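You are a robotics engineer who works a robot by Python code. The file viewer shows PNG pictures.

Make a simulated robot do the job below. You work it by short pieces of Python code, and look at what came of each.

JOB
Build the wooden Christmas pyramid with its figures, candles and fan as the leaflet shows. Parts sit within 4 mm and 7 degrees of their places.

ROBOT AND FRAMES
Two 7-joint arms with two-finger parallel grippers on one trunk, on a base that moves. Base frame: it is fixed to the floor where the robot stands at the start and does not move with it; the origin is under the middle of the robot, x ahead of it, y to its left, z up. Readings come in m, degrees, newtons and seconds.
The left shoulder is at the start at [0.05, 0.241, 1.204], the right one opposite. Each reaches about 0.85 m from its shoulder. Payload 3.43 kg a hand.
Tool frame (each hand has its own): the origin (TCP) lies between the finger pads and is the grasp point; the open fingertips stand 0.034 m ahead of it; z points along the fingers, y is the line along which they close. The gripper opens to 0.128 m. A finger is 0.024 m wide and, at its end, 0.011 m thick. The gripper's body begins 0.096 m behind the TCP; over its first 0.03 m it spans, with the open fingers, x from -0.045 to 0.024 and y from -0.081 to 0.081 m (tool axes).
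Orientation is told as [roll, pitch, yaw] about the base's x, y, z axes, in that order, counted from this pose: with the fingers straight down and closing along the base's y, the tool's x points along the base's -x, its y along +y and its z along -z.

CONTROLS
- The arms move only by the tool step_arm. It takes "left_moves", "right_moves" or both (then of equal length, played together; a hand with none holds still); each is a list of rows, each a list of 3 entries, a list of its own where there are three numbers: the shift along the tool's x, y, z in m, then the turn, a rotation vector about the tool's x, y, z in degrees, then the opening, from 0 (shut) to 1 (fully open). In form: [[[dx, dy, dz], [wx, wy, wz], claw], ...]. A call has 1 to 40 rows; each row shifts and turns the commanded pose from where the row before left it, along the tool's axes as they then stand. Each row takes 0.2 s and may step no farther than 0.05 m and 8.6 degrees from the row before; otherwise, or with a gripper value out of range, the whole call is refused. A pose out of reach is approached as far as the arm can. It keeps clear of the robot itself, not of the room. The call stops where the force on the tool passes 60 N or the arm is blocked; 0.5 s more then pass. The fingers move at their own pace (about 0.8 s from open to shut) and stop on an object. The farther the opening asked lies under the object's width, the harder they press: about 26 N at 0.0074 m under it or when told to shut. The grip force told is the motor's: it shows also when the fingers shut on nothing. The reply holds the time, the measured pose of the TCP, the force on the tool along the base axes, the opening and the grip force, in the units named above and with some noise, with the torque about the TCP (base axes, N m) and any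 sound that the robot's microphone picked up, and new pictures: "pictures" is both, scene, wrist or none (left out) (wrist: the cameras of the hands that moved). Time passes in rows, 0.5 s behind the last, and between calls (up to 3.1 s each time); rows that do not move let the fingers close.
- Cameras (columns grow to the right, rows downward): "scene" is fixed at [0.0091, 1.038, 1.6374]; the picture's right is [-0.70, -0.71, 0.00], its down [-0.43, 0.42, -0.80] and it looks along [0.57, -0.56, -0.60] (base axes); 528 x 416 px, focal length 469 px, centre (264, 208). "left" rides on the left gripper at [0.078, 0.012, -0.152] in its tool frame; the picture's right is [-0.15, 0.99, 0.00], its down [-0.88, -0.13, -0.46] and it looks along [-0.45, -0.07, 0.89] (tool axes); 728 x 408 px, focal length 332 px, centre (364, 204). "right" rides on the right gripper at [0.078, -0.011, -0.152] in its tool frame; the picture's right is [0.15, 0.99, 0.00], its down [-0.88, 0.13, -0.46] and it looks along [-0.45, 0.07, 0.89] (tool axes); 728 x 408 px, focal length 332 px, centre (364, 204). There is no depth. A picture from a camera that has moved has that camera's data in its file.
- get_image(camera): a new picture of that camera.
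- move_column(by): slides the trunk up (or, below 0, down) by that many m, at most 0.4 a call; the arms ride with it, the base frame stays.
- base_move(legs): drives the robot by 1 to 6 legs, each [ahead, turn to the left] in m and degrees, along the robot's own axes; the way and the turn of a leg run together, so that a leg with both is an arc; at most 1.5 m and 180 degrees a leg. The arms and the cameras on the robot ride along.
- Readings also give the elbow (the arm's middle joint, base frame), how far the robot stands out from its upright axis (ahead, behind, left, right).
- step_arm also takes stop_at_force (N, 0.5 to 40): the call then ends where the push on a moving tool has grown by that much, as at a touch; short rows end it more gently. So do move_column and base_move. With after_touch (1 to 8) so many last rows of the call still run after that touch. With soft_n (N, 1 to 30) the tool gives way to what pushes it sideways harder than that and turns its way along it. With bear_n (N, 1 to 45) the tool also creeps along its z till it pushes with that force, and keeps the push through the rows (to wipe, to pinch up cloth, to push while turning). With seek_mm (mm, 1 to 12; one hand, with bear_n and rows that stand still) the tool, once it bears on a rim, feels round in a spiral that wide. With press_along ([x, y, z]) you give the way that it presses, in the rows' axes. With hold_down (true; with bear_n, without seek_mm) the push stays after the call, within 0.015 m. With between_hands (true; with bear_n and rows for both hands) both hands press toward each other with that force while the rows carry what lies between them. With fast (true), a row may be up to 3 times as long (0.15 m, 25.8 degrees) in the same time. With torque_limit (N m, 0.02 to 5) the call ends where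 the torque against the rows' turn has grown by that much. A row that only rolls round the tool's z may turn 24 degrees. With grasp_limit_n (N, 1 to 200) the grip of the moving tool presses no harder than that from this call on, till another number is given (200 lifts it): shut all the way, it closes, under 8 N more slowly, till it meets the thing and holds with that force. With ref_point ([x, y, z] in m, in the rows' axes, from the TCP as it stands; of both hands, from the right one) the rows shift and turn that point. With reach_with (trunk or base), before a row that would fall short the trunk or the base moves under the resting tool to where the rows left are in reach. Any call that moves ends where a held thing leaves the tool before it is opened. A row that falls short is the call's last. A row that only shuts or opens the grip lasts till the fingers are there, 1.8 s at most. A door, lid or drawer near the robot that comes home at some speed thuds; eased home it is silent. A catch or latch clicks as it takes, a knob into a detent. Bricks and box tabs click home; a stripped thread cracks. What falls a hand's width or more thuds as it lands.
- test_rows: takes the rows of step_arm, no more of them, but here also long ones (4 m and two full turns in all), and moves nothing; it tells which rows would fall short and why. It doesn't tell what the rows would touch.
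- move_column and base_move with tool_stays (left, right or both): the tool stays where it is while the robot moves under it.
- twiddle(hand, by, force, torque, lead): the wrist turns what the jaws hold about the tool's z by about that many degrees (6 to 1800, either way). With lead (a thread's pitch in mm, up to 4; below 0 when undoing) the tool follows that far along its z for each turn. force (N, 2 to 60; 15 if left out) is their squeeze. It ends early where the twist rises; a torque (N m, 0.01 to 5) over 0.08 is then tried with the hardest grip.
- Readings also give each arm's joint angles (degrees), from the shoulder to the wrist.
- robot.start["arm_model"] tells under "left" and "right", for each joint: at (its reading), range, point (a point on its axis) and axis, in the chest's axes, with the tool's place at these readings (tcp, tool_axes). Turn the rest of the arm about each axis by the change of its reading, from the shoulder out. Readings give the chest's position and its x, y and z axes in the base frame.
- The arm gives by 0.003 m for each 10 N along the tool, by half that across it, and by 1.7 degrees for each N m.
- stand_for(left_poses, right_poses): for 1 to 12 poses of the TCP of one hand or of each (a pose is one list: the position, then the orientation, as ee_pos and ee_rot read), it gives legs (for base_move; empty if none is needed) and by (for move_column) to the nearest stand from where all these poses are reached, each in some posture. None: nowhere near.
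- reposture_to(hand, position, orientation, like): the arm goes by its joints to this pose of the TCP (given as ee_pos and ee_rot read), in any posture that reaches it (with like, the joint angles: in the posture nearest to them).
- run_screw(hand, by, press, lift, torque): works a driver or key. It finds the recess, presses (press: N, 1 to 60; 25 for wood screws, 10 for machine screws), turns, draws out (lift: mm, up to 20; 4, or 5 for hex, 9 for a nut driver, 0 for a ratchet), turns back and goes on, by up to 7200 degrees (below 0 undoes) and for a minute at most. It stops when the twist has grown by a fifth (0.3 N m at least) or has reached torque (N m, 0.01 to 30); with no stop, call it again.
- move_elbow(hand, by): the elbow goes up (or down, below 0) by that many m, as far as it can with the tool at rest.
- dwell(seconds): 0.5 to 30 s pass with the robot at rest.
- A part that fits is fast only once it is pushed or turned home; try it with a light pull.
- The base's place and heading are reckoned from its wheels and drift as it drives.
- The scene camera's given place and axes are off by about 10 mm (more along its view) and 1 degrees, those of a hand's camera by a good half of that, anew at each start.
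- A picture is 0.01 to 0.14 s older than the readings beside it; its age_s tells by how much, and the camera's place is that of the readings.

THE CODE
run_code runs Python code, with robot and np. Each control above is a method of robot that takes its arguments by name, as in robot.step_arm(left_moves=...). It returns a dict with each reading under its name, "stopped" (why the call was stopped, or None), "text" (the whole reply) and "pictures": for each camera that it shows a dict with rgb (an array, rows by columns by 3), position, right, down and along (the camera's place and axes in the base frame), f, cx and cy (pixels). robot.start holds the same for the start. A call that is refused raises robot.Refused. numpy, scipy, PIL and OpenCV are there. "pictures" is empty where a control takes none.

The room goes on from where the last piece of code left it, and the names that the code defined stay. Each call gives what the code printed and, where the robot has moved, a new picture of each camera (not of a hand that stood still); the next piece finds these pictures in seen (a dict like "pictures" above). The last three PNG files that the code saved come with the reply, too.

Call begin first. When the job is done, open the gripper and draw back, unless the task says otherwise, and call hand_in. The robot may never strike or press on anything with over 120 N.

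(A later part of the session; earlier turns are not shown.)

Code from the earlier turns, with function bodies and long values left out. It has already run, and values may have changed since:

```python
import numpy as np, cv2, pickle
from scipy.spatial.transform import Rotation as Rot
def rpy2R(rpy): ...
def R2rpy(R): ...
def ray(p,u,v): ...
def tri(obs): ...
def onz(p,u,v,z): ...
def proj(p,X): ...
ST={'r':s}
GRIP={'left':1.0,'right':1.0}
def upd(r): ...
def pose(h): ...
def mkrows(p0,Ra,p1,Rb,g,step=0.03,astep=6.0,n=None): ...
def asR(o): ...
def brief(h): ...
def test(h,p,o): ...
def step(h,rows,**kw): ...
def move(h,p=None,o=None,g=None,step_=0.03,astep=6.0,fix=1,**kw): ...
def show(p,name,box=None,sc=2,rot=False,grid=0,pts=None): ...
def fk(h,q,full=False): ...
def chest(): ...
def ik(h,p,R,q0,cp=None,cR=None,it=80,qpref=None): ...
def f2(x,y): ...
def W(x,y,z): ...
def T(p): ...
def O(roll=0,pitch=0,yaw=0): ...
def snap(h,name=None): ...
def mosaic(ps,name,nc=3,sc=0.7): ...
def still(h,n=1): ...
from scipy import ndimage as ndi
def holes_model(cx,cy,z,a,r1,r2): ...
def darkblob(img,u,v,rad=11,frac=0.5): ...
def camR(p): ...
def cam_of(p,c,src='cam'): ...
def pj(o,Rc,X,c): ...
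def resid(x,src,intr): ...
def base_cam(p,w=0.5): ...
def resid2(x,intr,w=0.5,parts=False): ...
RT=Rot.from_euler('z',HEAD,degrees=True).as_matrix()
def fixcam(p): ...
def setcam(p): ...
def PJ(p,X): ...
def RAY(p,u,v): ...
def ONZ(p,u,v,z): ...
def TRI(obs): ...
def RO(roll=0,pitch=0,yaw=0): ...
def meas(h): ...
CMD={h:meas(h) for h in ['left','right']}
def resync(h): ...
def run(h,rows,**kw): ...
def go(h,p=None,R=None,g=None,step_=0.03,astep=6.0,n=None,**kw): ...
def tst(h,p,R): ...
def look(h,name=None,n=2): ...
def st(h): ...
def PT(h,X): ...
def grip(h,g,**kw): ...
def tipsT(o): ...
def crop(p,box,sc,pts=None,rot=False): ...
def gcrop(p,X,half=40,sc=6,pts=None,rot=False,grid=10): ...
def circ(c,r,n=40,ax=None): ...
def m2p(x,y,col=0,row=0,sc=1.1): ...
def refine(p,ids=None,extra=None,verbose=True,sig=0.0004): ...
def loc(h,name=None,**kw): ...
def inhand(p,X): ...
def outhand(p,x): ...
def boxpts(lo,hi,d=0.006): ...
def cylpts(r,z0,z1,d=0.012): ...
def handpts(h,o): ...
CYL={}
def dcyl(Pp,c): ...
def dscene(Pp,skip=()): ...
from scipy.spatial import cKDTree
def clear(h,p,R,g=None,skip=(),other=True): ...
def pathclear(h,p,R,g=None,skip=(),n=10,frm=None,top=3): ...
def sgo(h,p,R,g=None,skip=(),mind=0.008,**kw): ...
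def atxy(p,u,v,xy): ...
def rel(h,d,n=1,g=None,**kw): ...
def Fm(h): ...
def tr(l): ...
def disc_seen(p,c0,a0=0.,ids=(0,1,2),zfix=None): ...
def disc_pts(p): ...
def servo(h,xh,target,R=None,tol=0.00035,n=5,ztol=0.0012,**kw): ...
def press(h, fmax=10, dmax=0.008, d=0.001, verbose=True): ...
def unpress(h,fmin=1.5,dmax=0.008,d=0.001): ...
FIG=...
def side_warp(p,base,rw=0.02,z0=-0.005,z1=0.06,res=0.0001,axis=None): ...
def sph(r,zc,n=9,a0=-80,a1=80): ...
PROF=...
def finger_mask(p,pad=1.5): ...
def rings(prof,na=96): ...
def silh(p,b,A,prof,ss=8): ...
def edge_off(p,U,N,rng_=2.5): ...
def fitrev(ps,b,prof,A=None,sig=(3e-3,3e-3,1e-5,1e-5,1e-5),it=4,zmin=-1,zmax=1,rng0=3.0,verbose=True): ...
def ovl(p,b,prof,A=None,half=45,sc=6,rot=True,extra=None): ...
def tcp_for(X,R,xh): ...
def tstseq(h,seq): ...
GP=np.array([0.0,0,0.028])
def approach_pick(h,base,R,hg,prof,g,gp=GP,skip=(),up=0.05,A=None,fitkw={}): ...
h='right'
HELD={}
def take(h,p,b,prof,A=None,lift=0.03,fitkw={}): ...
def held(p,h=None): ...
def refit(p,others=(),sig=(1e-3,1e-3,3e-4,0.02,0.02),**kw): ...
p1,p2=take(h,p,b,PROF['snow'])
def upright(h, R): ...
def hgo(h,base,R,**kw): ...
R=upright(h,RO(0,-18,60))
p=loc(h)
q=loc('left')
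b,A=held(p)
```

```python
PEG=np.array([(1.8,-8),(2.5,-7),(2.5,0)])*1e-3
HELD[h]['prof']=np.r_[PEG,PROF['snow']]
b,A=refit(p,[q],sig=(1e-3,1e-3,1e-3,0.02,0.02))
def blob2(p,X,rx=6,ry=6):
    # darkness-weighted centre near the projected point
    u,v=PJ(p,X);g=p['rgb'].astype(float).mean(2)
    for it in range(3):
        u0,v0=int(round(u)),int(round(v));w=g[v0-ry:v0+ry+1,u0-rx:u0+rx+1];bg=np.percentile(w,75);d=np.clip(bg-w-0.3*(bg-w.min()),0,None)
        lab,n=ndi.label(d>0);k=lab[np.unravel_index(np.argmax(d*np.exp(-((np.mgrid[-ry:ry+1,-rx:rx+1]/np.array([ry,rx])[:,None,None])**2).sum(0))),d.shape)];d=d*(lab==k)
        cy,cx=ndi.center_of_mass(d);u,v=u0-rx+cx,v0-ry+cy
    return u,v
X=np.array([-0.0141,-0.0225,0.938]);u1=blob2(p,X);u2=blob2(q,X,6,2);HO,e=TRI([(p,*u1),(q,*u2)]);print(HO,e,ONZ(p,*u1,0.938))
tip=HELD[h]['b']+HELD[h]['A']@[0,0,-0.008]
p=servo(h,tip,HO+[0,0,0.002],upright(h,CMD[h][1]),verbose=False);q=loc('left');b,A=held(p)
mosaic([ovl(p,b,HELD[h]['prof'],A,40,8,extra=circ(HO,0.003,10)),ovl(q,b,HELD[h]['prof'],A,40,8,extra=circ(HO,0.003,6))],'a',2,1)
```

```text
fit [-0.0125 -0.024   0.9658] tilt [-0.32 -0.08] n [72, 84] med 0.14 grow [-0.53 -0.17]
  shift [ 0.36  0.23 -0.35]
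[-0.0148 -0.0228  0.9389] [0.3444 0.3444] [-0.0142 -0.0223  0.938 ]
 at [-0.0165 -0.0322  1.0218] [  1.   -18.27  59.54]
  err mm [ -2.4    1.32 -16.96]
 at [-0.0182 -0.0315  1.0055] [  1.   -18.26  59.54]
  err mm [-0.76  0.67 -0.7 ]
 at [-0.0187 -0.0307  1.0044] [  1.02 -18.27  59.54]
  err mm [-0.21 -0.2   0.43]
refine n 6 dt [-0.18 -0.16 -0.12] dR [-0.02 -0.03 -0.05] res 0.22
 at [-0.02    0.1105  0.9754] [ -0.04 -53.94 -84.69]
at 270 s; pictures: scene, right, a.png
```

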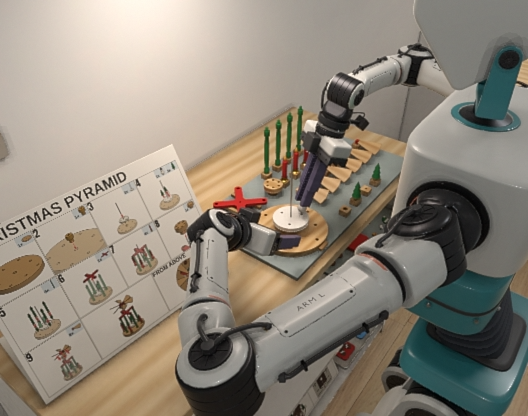

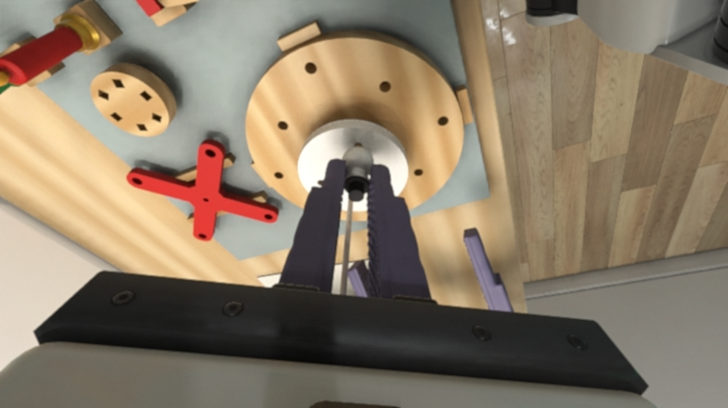

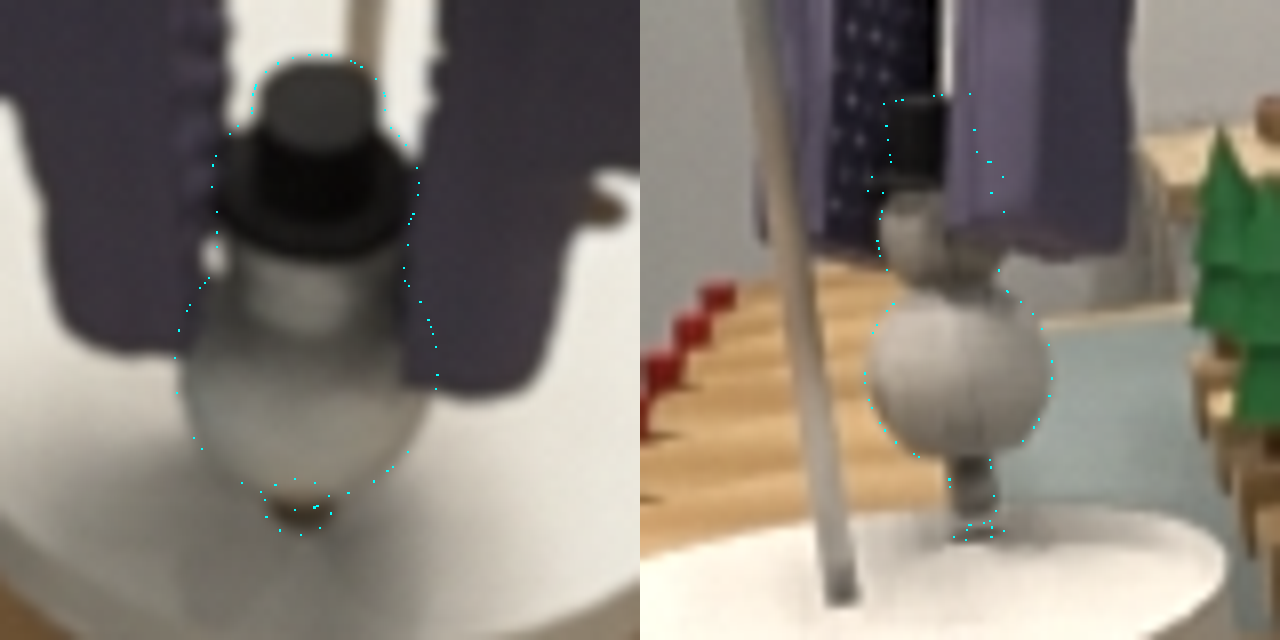

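```python
r=rel(h,[0,0,-0.013],16,stop_at_force=3);st(h);p=loc(h);q=loc('left');b,A=held(p);print(b,Fm(h))
mosaic([ovl(p,b,HELD[h]['prof'],A,60,6),ovl(q,b,HELD[h]['prof'],A,60,6,extra=circ([0,0,0.938],0.0428))],'a',2,1)
```

```text
STOPPED: stopped in row 10 (right hand): the force on the tool changed by as much as was asked; the commanded pose now lies on the row's line, as far along as the tool got
right T [-0.0197 -0.0296  0.9986] rpy [  0.9 -18.3  59.5] F [0.4 0.5 0.4] M [0.01 0.04 0.  ] open 0.0146 gf 25.5
refine n 6 dt [ 0.09 -1.21  0.14] dR [ 0.03  0.03 -0.02] res 0.16
 at [-0.0189 -0.031   0.9987] [  0.96 -18.25  59.54]
refine n 6 dt [-0.19 -0.11 -0.09] dR [-0.01 -0.02 -0.05] res 0.23
 at [-0.02    0.1105  0.9754] [ -0.04 -53.93 -84.7 ]
[-0.0148 -0.0231  0.9428] [0.3557 0.3514 0.2   ]
at 274 s; pictures: scene, right, a.png
```

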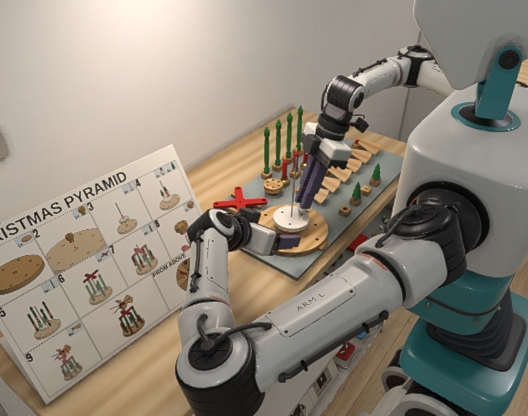

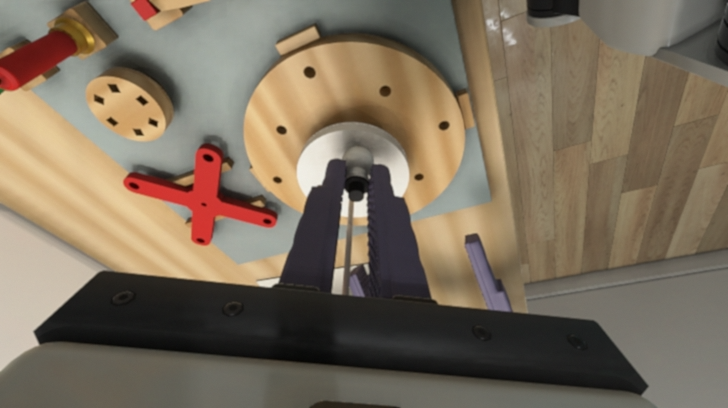

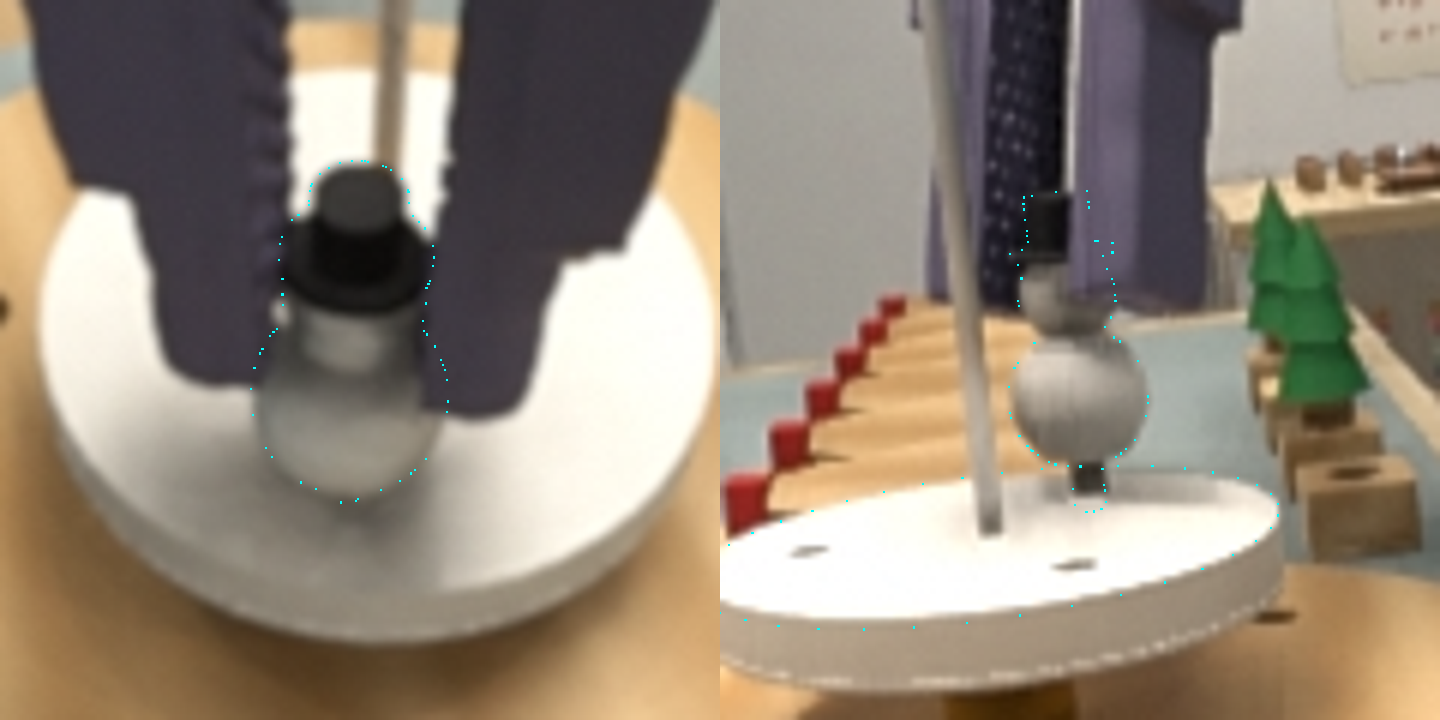

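```python
press(h,6,0.009);p=loc(h);q=loc('left');b,A=held(p);print(b)
mosaic([ovl(p,b,HELD[h]['prof'],A,60,6),ovl(q,b,HELD[h]['prof'],A,60,6,extra=circ([0,0,0.938],0.0428))],'a',2,1)
```

```text
1 [0.  0.9 0.3] [-0.0181 -0.0306  0.998 ]
   2 [ 0.2 -0.2  0.4] [-0.0185 -0.0299  0.997 ]
   3 [ 0.3  0.1 -0.7] [-0.0186 -0.0318  0.9972]
   4 [ 0.4 -0.3  0.6] [-0.0187 -0.0303  0.9963]
   5 [-0.3  0.1  0. ] [-0.0191 -0.0307  0.9945]
   6 [ 0.6 -0.1  0.6] [-0.0178 -0.0309  0.9946]
   7 [-0.3 -1.1  0.2] [-0.0178 -0.0295  0.9928]
   8 [-0.4 -1.4  1.7] [-0.0181 -0.0297  0.9925]
   9 [-1.1 -2.   5.1] [-0.0194 -0.03    0.9927]
refine n 6 dt [ 0.31 -0.98 -0.67] dR [-0.    0.04  0.03] res 0.14
 at [-0.0189 -0.0313  0.9921] [  0.96 -18.42  59.55]
refine n 6 dt [-0.23 -0.09 -0.04] dR [-0.02 -0.02 -0.05] res 0.23
 at [-0.0202  0.1104  0.9755] [ -0.03 -53.94 -84.7 ]
[-0.0146 -0.0232  0.9362]
at 285 s; pictures: scene, right, a.png
```

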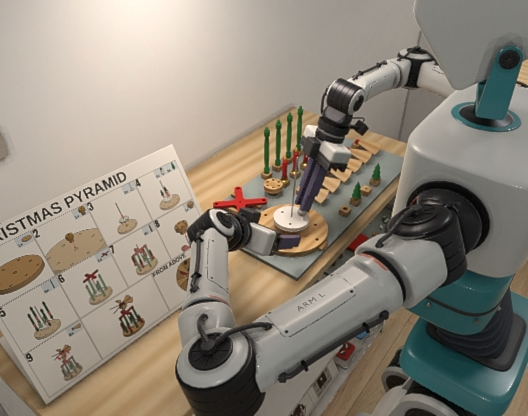

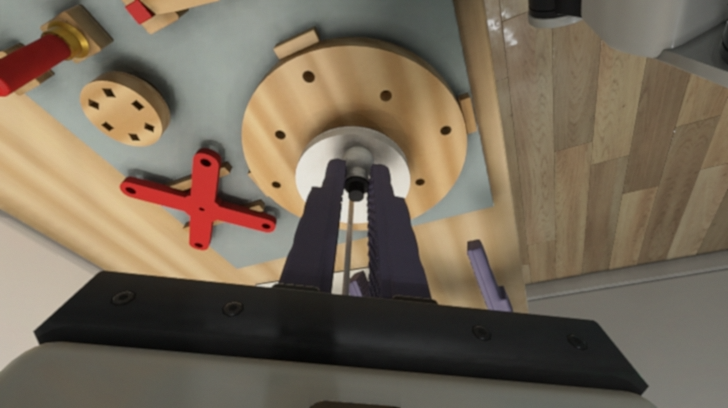

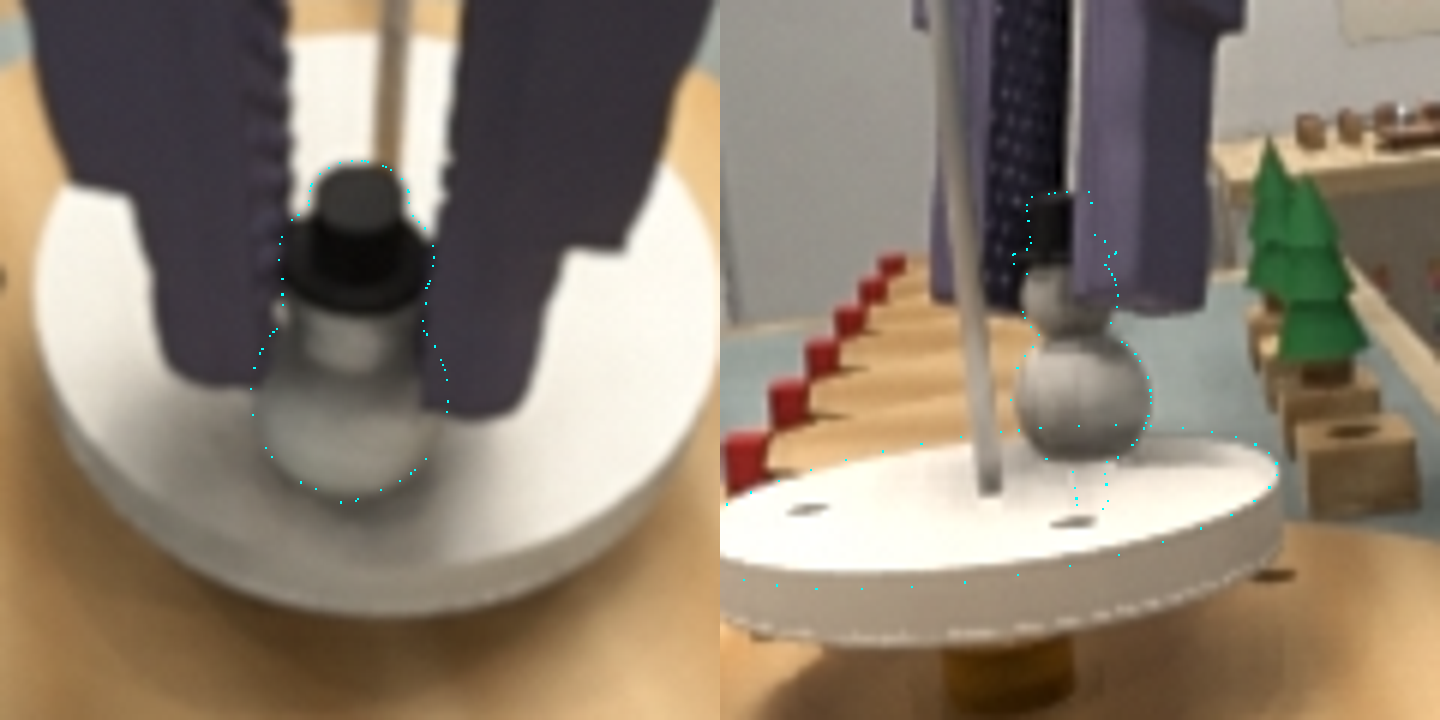

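```python
unpress(h);grip(h,0.16);grip(h,0.24)
R=CMD[h][1];rel(h,-R[:,2]*0.04,5);p=loc(h);q=loc('left')
b,A=fitrev([p,q],[-0.0146,-0.0232,0.937],PROF['snow'],sig=(2e-3,2e-3,2e-3,0.05,0.05))
mosaic([ovl(p,b,PROF['snow'],A,60,6),ovl(q,b,PROF['snow'],A,60,6)],'a',2,1)
CYL['snow']=(b[0],b[1],0.012,0.93,0.981)
sgo(h,[-0.045,-0.12,1.06],[0,-18,70]);sgo(h,[-0.05,-0.28,1.07],[0,-12,120]);sgo(h,[-0.06,-0.307,1.05],[0,-18,180],g=0.27)
p,b=approach_pick(h,FIG['tree2'],RO(0,-18,180),0.021,PROF['tree'],0.27,skip=['tree2'])
mosaic([ovl(p,b,PROF['tree'],half=60)],'b',1,1);st(h);print(ST['r']['right_joint angles'])
```

```text
unpressed [0.6 0.9 0.2]
refine n 6 dt [-0.43 -0.28  0.11] dR [0.01 0.05 0.02] res 0.11
 at [-0.0246 -0.041   1.0295] [  0.99 -18.34  59.5 ]
refine n 6 dt [-0.23 -0.04  0.  ] dR [ 0.   -0.01 -0.06] res 0.45
 at [-0.02    0.1106  0.9755] [ -0.05 -53.92 -84.69]
fit [-0.015  -0.0228  0.9365] tilt [-1.05 -1.91] n [108, 105] med 0.21 grow [-0.43 -0.2 ]
 at [-0.0594 -0.3069  1.0069] [  0.26 -17.86 179.98]
fit [-0.0682 -0.3044  0.9083] tilt [0. 0.] n [110] med 0.2 grow [-0.48]
 at [-0.06   -0.3038  0.9621] [  0.22 -17.94 180.  ]
fit [-0.068  -0.3042  0.9083] tilt [0. 0.] n [127] med 0.2 grow [-0.5]
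  err in hand [2.46 0.31 5.71]
 at [-0.0596 -0.3033  0.9555] [  0.19 -17.91 179.83]
fit [-0.0681 -0.3035  0.9083] tilt [ 0. -0.] n [119] med 0.19 grow [-0.54]
  err in hand [ 0.02  0.12 -0.47]
right T [-0.0592 -0.3046  0.9553] rpy [  0.2 -17.9 179.8] F [-0.  -0.1  0.2] M [ 0.01  0.03 -0.01] open 0.0347 gf 0.1
[84.6, 61.4, -88.9, 112.2, 100.1, -99.2, -128.4]
at 302 s; pictures: scene, right, a.png, b.png
```

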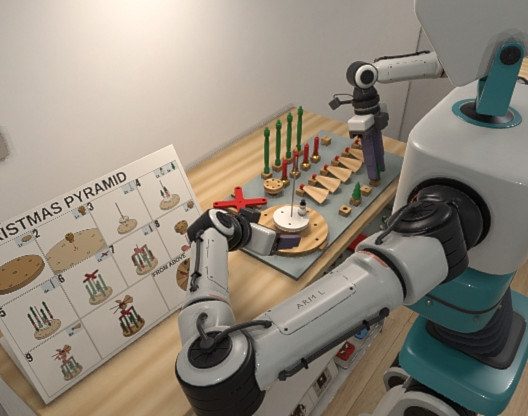

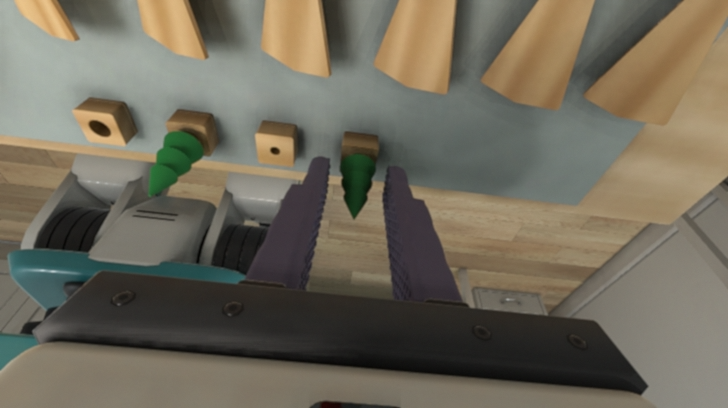

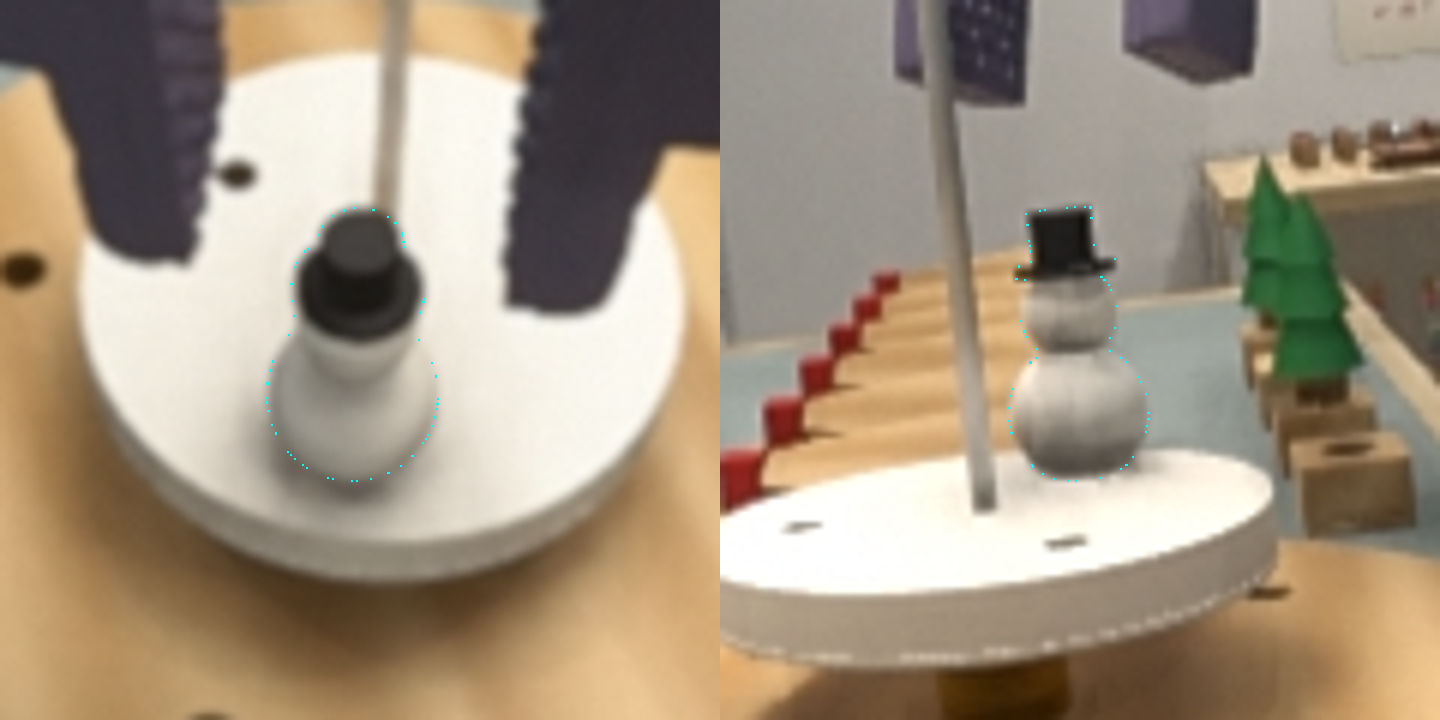

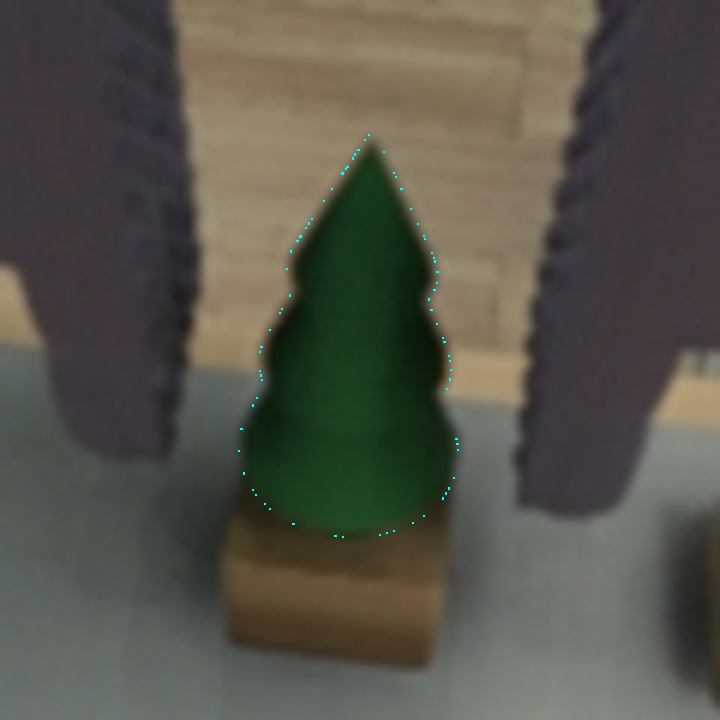

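```python
p1,p2=take(h,p,b,PROF['tree']);del CYL['tree2']
im=[ovl(p1,held(p1)[0],PROF['tree'],held(p1)[1],50)]
HELD[h]['prof']=np.r_[PEG,PROF['tree']]
b,A=refit(p2,sig=(1e-3,1e-3,3e-4,0.01,0.01))
mosaic(im+[ovl(p2,b,HELD[h]['prof'],A,50)],'a',2,1)
```

```text
right T [-0.0592 -0.3046  0.9553] rpy [  0.2 -17.9 179.8] F [-0.1  0.5  0.8] M [-0.03 -0.01 -0.01] open 0.0206 gf 26.2
right T [-0.0578 -0.3039  0.9869] rpy [  0.2 -17.9 179.8] F [ 0.2 -0.7  0.1] M [ 0.01 -0.02 -0.02] open 0.0206 gf 26.3
 at [-0.0592 -0.3035  0.9866] [  0.28 -17.96 179.94]
fit [-0.0686 -0.3038  0.9395] tilt [ 0.91 -0.85] n [120] med 0.08 grow [-0.65]
  shift [-0.83  0.06  0.01]
at 307 s; pictures: scene, right, a.png
```

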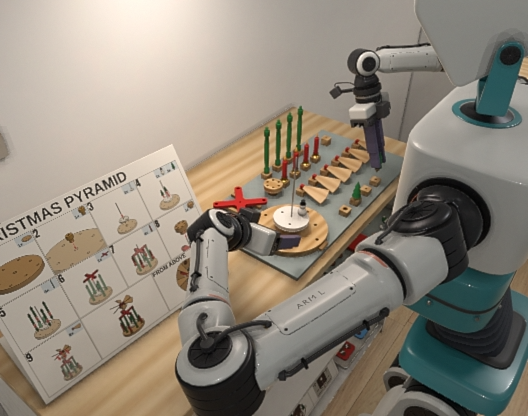

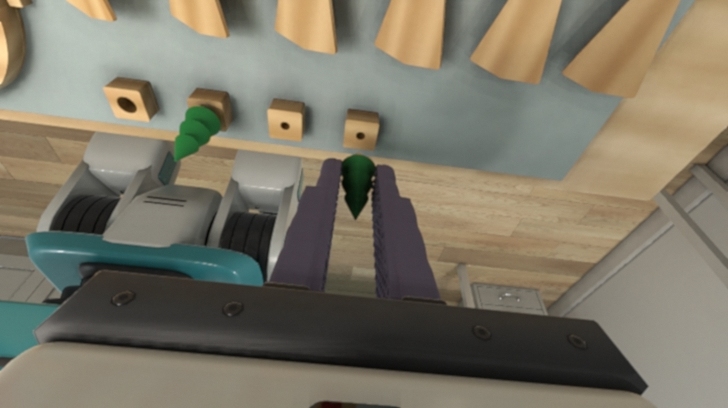

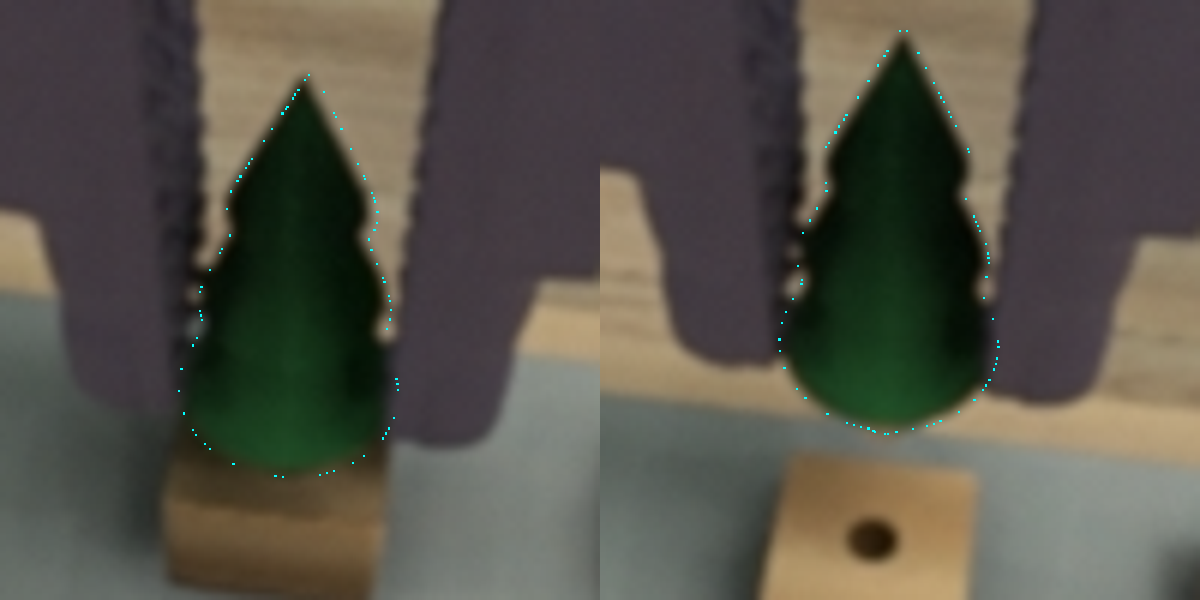

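```python
R=upright(h,RO(0,-18,180))
hgo(h,[-0.06,-0.30,1.0],R);hgo(h,[0.055,-0.14,1.005],R,step_=0.02);hgo(h,[0.05,0,1.0],R,step_=0.02);hgo(h,[0.027,0,0.966],R,step_=0.01)
p=loc(h);q=loc('left');b,A=refit(p,[q],sig=(1e-3,1e-3,1e-3,0.02,0.02))
X=np.array([0.027,-0.001,0.9385]);u1=blob2(p,X);u2=blob2(q,X,6,2);HO,e=TRI([(p,*u1),(q,*u2)]);print(HO,e,ONZ(p,*u1,0.9385))
mosaic([ovl(p,b,HELD[h]['prof'],A,60,6,extra=circ(HO,0.003,10)),ovl(q,b,HELD[h]['prof'],A,60,6,extra=circ(HO,0.003,6))],'a',2,1)
```

```text
Traceback (most recent call last):
  File "code54", line 3, in <module>
    hgo(h,[-0.06,-0.30,1.0],R);hgo(h,[0.055,-0.14,1.005],R,step_=0.02);hgo(h,[0.05,0,1.0],R,step_=0.02);hgo(h,[0.027,0,0.966],R,step_=0.01)
                                                                                                        ~~~^^^^^^^^^^^^^^^^^^^^^^^^^^^^^^^^
  File "code48", line 7, in hgo
    def hgo(h,base,R,**kw): return sgo(h,tcp_for(base,R,HELD[h]['b']),R,**kw)
                                   ~~~^^^^^^^^^^^^^^^^^^^^^^^^^^^^^^^^^^^^^^^
  File "code27", line 47, in sgo
    if c[0][1]<mind: raise Exception('too close %s'%c)
                     ^^^^^^^^^^^^^^^^^^^^^^^^^^^^^^^^^
Exception: too close [('shaft', 0.0072), ('snow', 0.0199), ('disc', 0.0381)]
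at 313 s; pictures: scene, right
```

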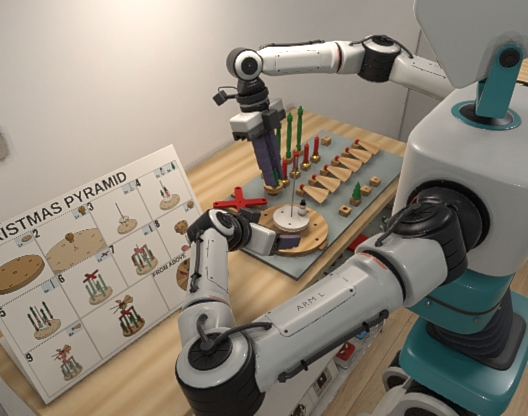

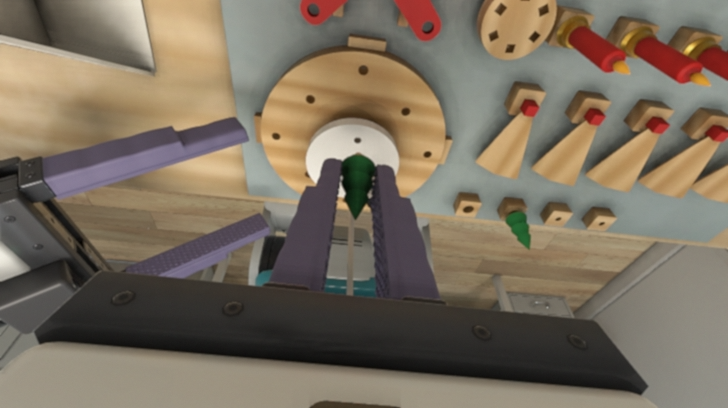

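```python
def clear(h,p,R,g=None,skip=(),other=True):
    R=np.asarray(R) if np.shape(R)==(3,3) else RO(*R);g=(GRIP[h] if g is None else g);o=g*0.128 if g>0 else ST['r'][h+'_opening']
    F,B=handpts(h,o);Pp=np.r_[F,B]@R.T+np.asarray(p);d=dscene(Pp,skip)
    if other:
        h2='left' if h=='right' else 'right';p2,R2_=CMD[h2];Q=np.concatenate(handpts(h2,ST['r'][h2+'_opening']))@R2_.T+p2
        d['otherhand']=cKDTree(Q).query(Pp)[0].min()
    return d
hgo(h,[0.027,0,0.966],R,step_=0.01)
p=loc(h);q=loc('left');b,A=refit(p,[q],sig=(1e-3,1e-3,1e-3,0.02,0.02))
X=np.array([0.026,-0.001,0.9385]);u1=blob2(p,X);u2=blob2(q,X,6,2);HO,e=TRI([(p,*u1),(q,*u2)]);print(HO,e,ONZ(p,*u1,0.9385))
mosaic([ovl(p,b,HELD[h]['prof'],A,60,6,extra=circ(HO,0.003,10)),ovl(q,b,HELD[h]['prof'],A,60,6,extra=circ(HO,0.003,6))],'a',2,1)
```

```text
refine n 5 dt [-0.1  -1.32  0.55] dR [-0.    0.02  0.07] res 0.22
 at [0.035  0.0003 1.0138] [  1.34 -16.68 179.68]
refine n 6 dt [-0.82 -0.36  0.15] dR [-0.   -0.01 -0.06] res 0.51
 at [-0.0201  0.1106  0.9754] [ -0.07 -53.97 -84.68]
fit [ 0.0278 -0.0008  0.9679] tilt [-0.05  0.34] n [96, 74] med 0.15 grow [-0.82  0.5 ]
  shift [1.04 0.03 1.48]
[ 0.0265 -0.0018  0.9387] [0.1416 0.1416] [ 0.0262 -0.0018  0.9385]
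at 315 s; pictures: scene, right, a.png
```

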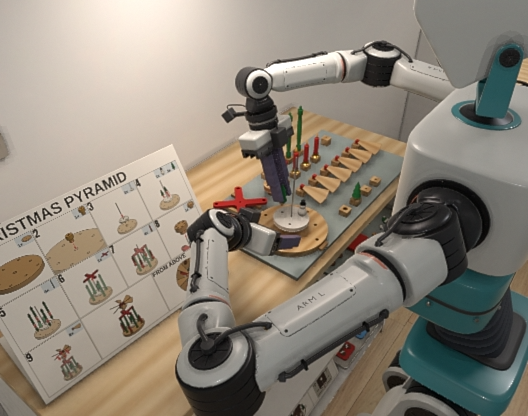

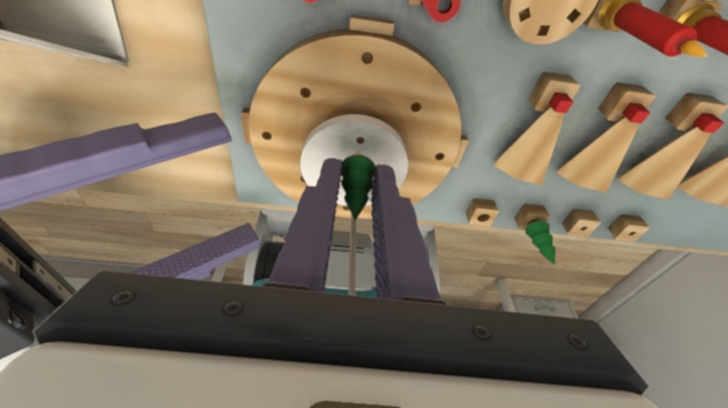

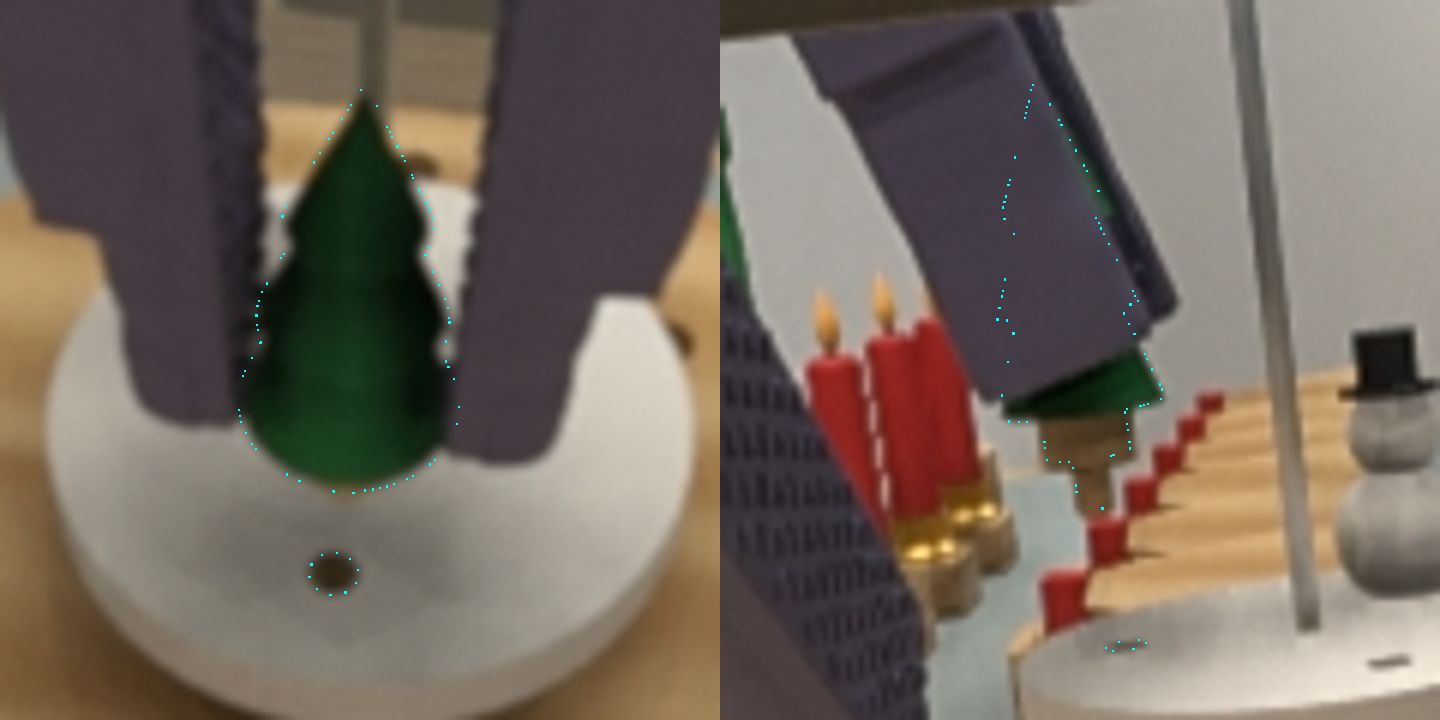

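```python
PROF['tree']=np.array([(6.3,-0.8),(6.3,7),(11.7,7),(7.0,21),(9.6,21),(4.9,35),(7.1,35),(0.3,52.5)])*1e-3
HELD[h]['prof']=np.r_[PEG-[0,0.0008],PROF['tree']]
tip=HELD[h]['b']+HELD[h]['A']@[0,0,-0.009]
p=servo(h,tip,HO+[0,0,0.002],upright(h,CMD[h][1]),verbose=False);q=loc('left');b,A=held(p)
im=[ovl(p,b,HELD[h]['prof'],A,45,6,extra=circ(HO,0.003,10)),ovl(q,b,HELD[h]['prof'],A,45,6,extra=circ(HO,0.003,6))]
r=rel(h,[0,0,-0.008],8,stop_at_force=4);st(h);press(h,4,0.008);p=loc(h);q=loc('left');b,A=held(p);print(b)
mosaic(im+[ovl(p,b,HELD[h]['prof'],A,45,6),ovl(q,b,HELD[h]['prof'],A,45,6)],'a',2,1)
```

```text
at [0.035  0.0003 1.0138] [  1.35 -16.68 179.69]
  err mm [ -1.27  -0.97 -18.24]
 at [ 0.0343 -0.0003  0.9958] [  1.36 -16.7  179.7 ]
  err mm [-0.57 -0.38 -0.15]
 at [ 0.0344 -0.0003  0.9959] [  1.37 -16.7  179.69]
  err mm [-0.62 -0.4  -0.25]
 at [ 0.0344 -0.0002  0.9958] [  1.36 -16.71 179.69]
  err mm [-0.57 -0.43 -0.22]
 at [ 0.0344 -0.0002  0.9959] [  1.36 -16.71 179.68]
  err mm [-0.6  -0.44 -0.25]
refine n 6 dt [-0.81 -0.48  0.1 ] dR [-0.01 -0.01 -0.05] res 0.57
 at [-0.02    0.1105  0.9753] [ -0.07 -53.98 -84.67]
right T [ 0.0357 -0.0008  0.9862] rpy [  1.3 -16.6 179.5] F [-0.4  0.6 -0.8] M [-0.03 -0.01 -0.04] open 0.0206 gf 26.3
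   1 [ 0.1  0.2 -0.8] [ 0.0343 -0.0002  0.9869]
   2 [ 0.8 -0.1  1. ] [0.034  0.     0.9865]
   3 [2.  0.  2.5] [ 0.0338 -0.0004  0.9864]
   4 [ 2.5 -0.3  4.5] [ 0.0343 -0.0012  0.9856]
refine n 5 dt [-0.03 -0.85 -0.03] dR [0.   0.01 0.02] res 0.11
 at [ 0.034  -0.0015  0.9853] [  1.28 -16.57 179.66]
refine n 5 dt [-0.73 -0.59  0.06] dR [-0.01 -0.01 -0.03] res 0.06
 at [-0.02    0.1104  0.9753] [ -0.06 -53.98 -84.65]
[ 0.0269 -0.0025  0.9394]
at 327 s; pictures: scene, right, a.png
```

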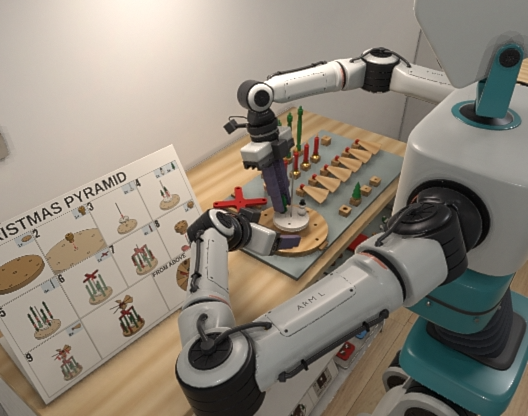

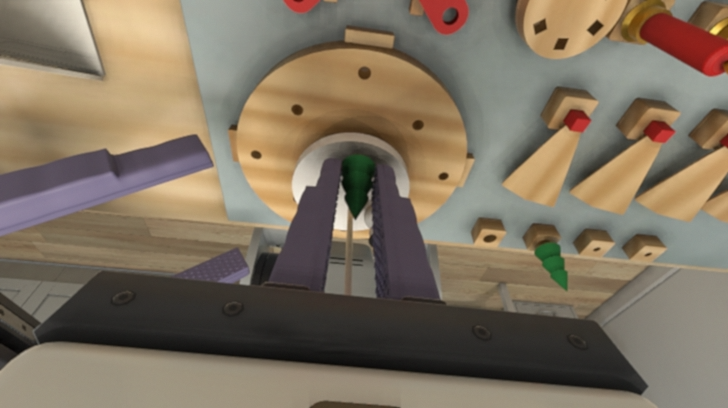

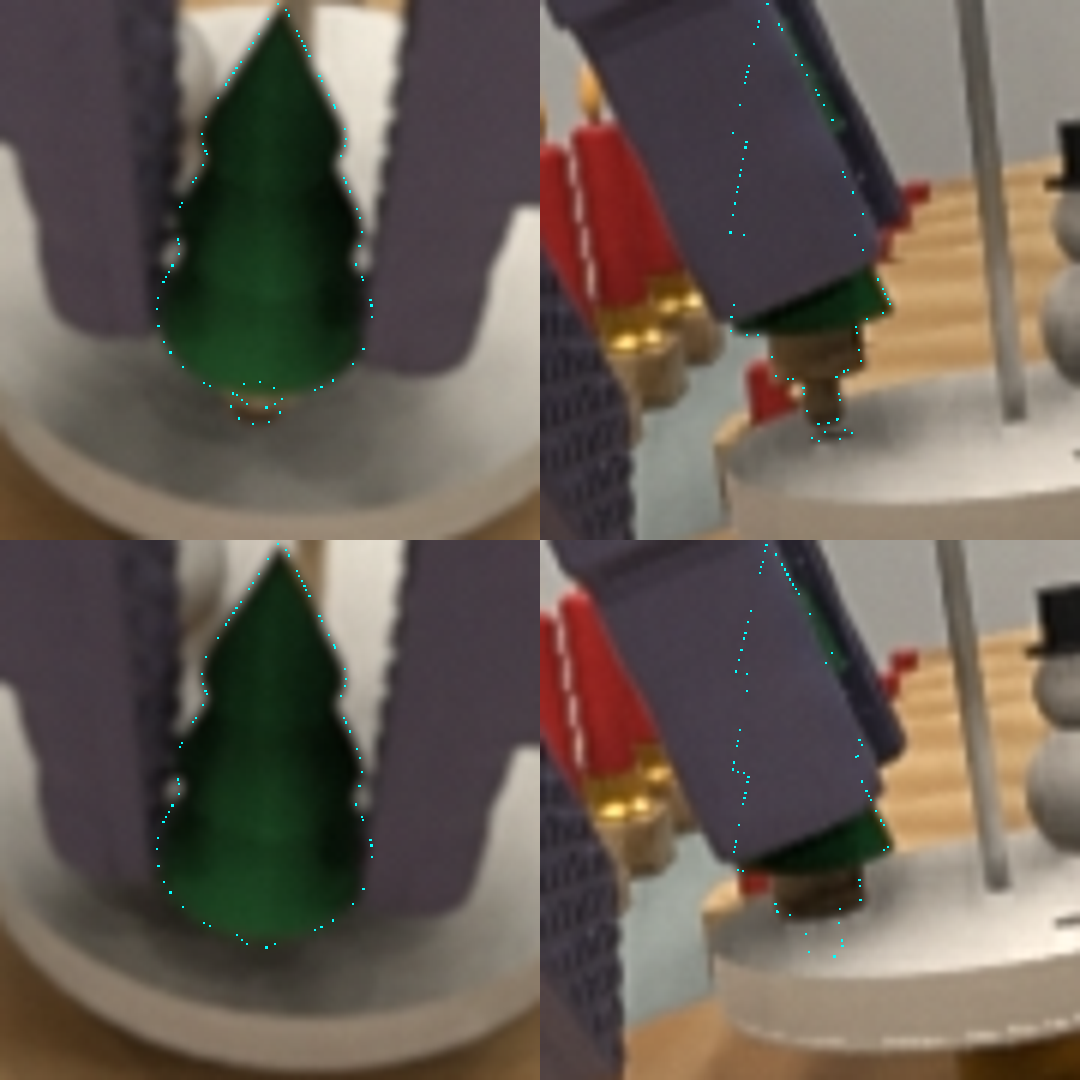

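```python
unpress(h);grip(h,0.2);grip(h,0.27)
R=CMD[h][1];rel(h,-R[:,2]*0.05,6);p=loc(h);q=loc('left')
b,A=fitrev([p,q],[0.0269,-0.0025,0.939],PROF['tree'],sig=(2e-3,2e-3,2e-3,0.05,0.05))
mosaic([ovl(p,b,PROF['tree'],A,60,6),ovl(q,b,PROF['tree'],A,60,6)],'a',2,1)
CYL['tree2']=(b[0],b[1],0.012,0.93,0.993)
sgo(h,[0.075,0,1.10],[0,-18,180]);sgo(h,[0.06,-0.2,1.13],[0,-12,150]);sgo(h,[0.0,-0.42,1.14],[0,-5,80],g=0.75)
h='left'
sgo(h,[-0.04,0.13,1.05],[0,-35,-75],g=0.27);sgo(h,[-0.09,0.08,1.15],[0,-18,-60]);sgo(h,[-0.08,-0.17,1.15],[0,-18,-60])
print(tstseq(h,[(tcp_for(FIG['tree1']+[0,0,0.021],RO(0,-18,-60),GP),RO(0,-18,-60))]))
```

```text
unpressed [1.2 0.9 0.8]
refine n 6 dt [ 0.02 -0.83  0.22] dR [-0.01 -0.04  0.  ] res 0.23
 at [0.0471 0.0002 1.0327] [  1.35 -16.67 179.73]
refine n 5 dt [-0.64 -0.51  0.11] dR [ 0.   -0.02  0.  ] res 0.09
 at [-0.0199  0.1104  0.9753] [ -0.05 -53.97 -84.63]
fit [ 0.0269 -0.0026  0.9385] tilt [ 1.27 -0.86] n [108, 139] med 0.13 grow [-0.07 -0.04]
every row is in reach
at 345 s; pictures: scene, right, left, a.png
```

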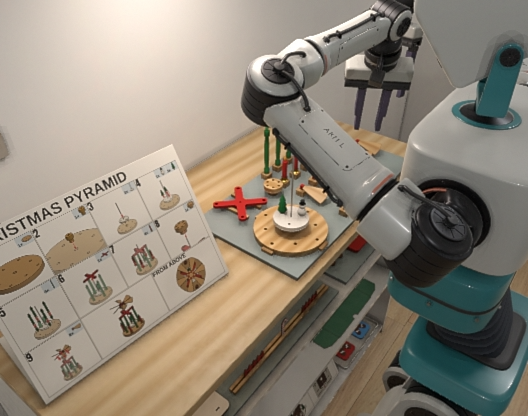

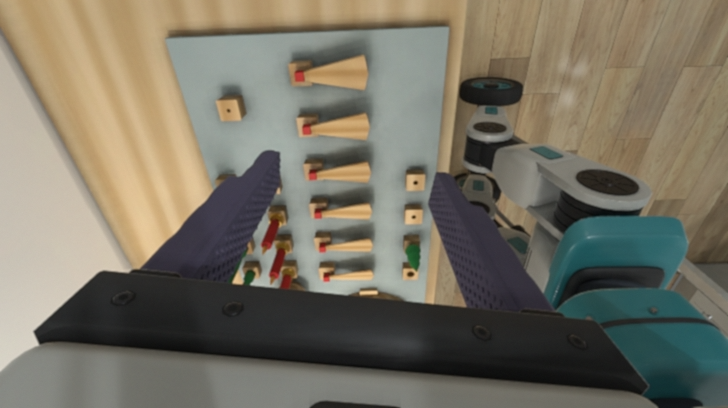

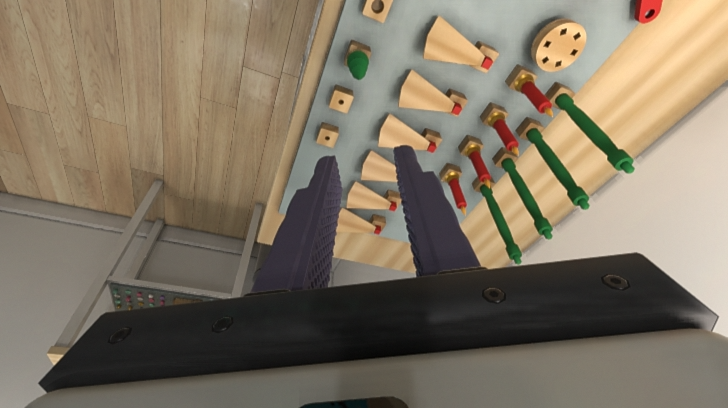

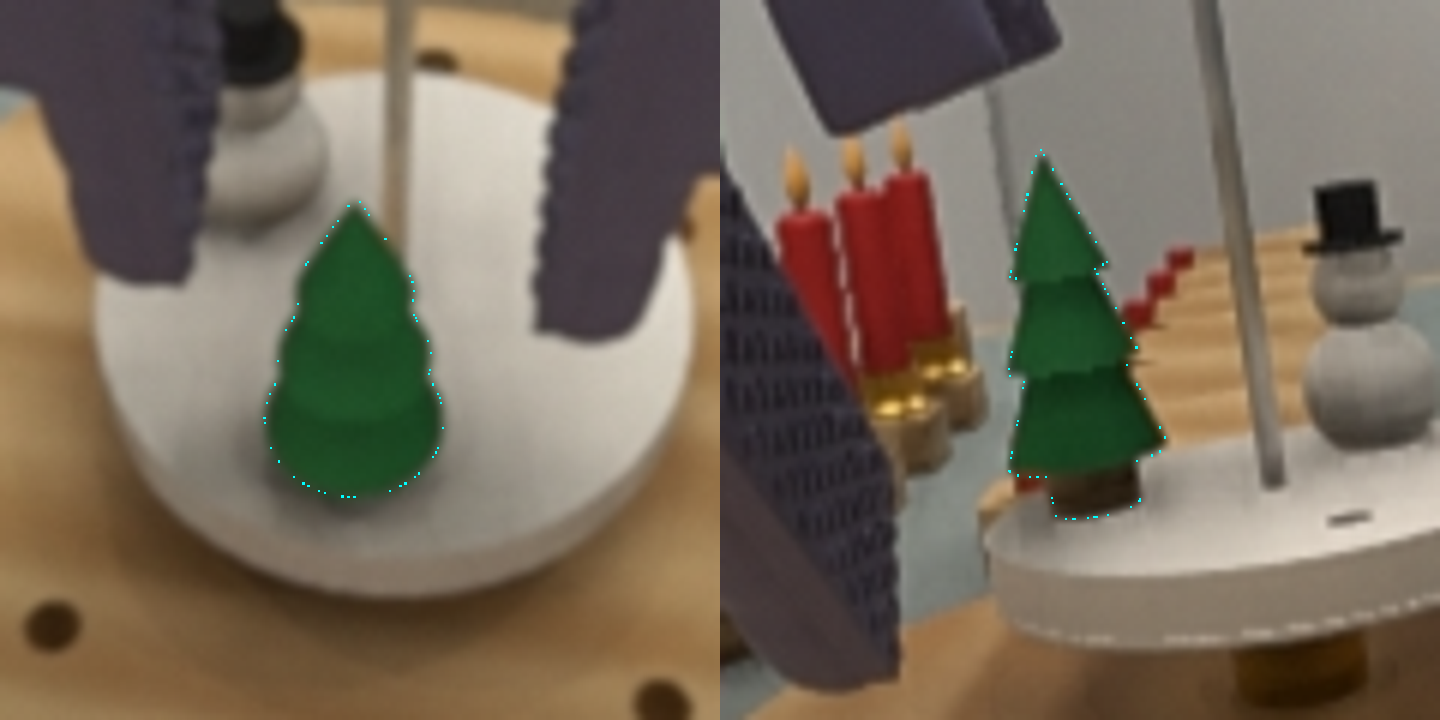

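```python
p,b=approach_pick(h,FIG['tree1'],RO(0,-18,-60),0.020,PROF['tree'],0.27,skip=['tree1'])
im=[ovl(p,b,PROF['tree'],half=50)];print(ST['r']['left_elbow'])
p1,p2=take(h,p,b,PROF['tree']);del CYL['tree1']
HELD[h]['prof']=np.r_[PEG-[0,0.0008],PROF['tree']]
b,A=refit(p2,sig=(1e-3,1e-3,3e-4,0.01,0.01))
mosaic(im+[ovl(p2,b,HELD[h]['prof'],A,50)],'a',2,1)
```

```text
at [-0.0717 -0.1871  1.0042] [  0.07 -17.89 -59.95]
fit [-0.0677 -0.1939  0.9086] tilt [-0.  0.] n [119] med 0.22 grow [0.09]
 at [-0.0718 -0.1853  0.9585] [  0.14 -17.81 -59.92]
fit [-0.0672 -0.194   0.9086] tilt [-0.  0.] n [148] med 0.17 grow [0.24]
  err in hand [-0.22 -0.45  3.47]
 at [-0.0724 -0.1854  0.9557] [  0.07 -17.88 -59.87]
fit [-0.0677 -0.1944  0.9086] tilt [-0.  0.] n [142] med 0.17 grow [0.23]
  err in hand [-1.32 -0.51  0.87]
 at [-0.0716 -0.1867  0.9549] [  0.1  -17.8  -59.91]
fit [-0.0681 -0.194   0.9086] tilt [-0.  0.] n [140] med 0.17 grow [0.22]
  err in hand [ 0.34 -0.66 -0.51]
 at [-0.0716 -0.1867  0.9549] [  0.1  -17.8  -59.91]
fit [-0.0681 -0.194   0.9086] tilt [-0.  0.] n [148] med 0.2 grow [0.21]
  err in hand [ 0.34 -0.69 -0.51]
[0.511, 0.546, 1.2366]
left T [-0.072  -0.1871  0.9546] rpy [  0.1 -17.9 -59.9] F [-0.2 -0.2 -0.6] M [-0.04  0.01 -0.01] open 0.0206 gf 26.3
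left T [-0.0722 -0.1868  0.9859] rpy [  0.1 -17.9 -59.9] F [0. 0. 0.] M [ 0.01 -0.   -0.01] open 0.0209 gf 25.7
 at [-0.0718 -0.1868  0.9853] [  0.12 -17.86 -59.94]
fit [-0.0672 -0.195   0.9391] tilt [0.27 2.02] n [127] med 0.05 grow [0.27]
  shift [ 1.09 -0.89  0.04]
at 357 s; pictures: scene, left, a.png
```

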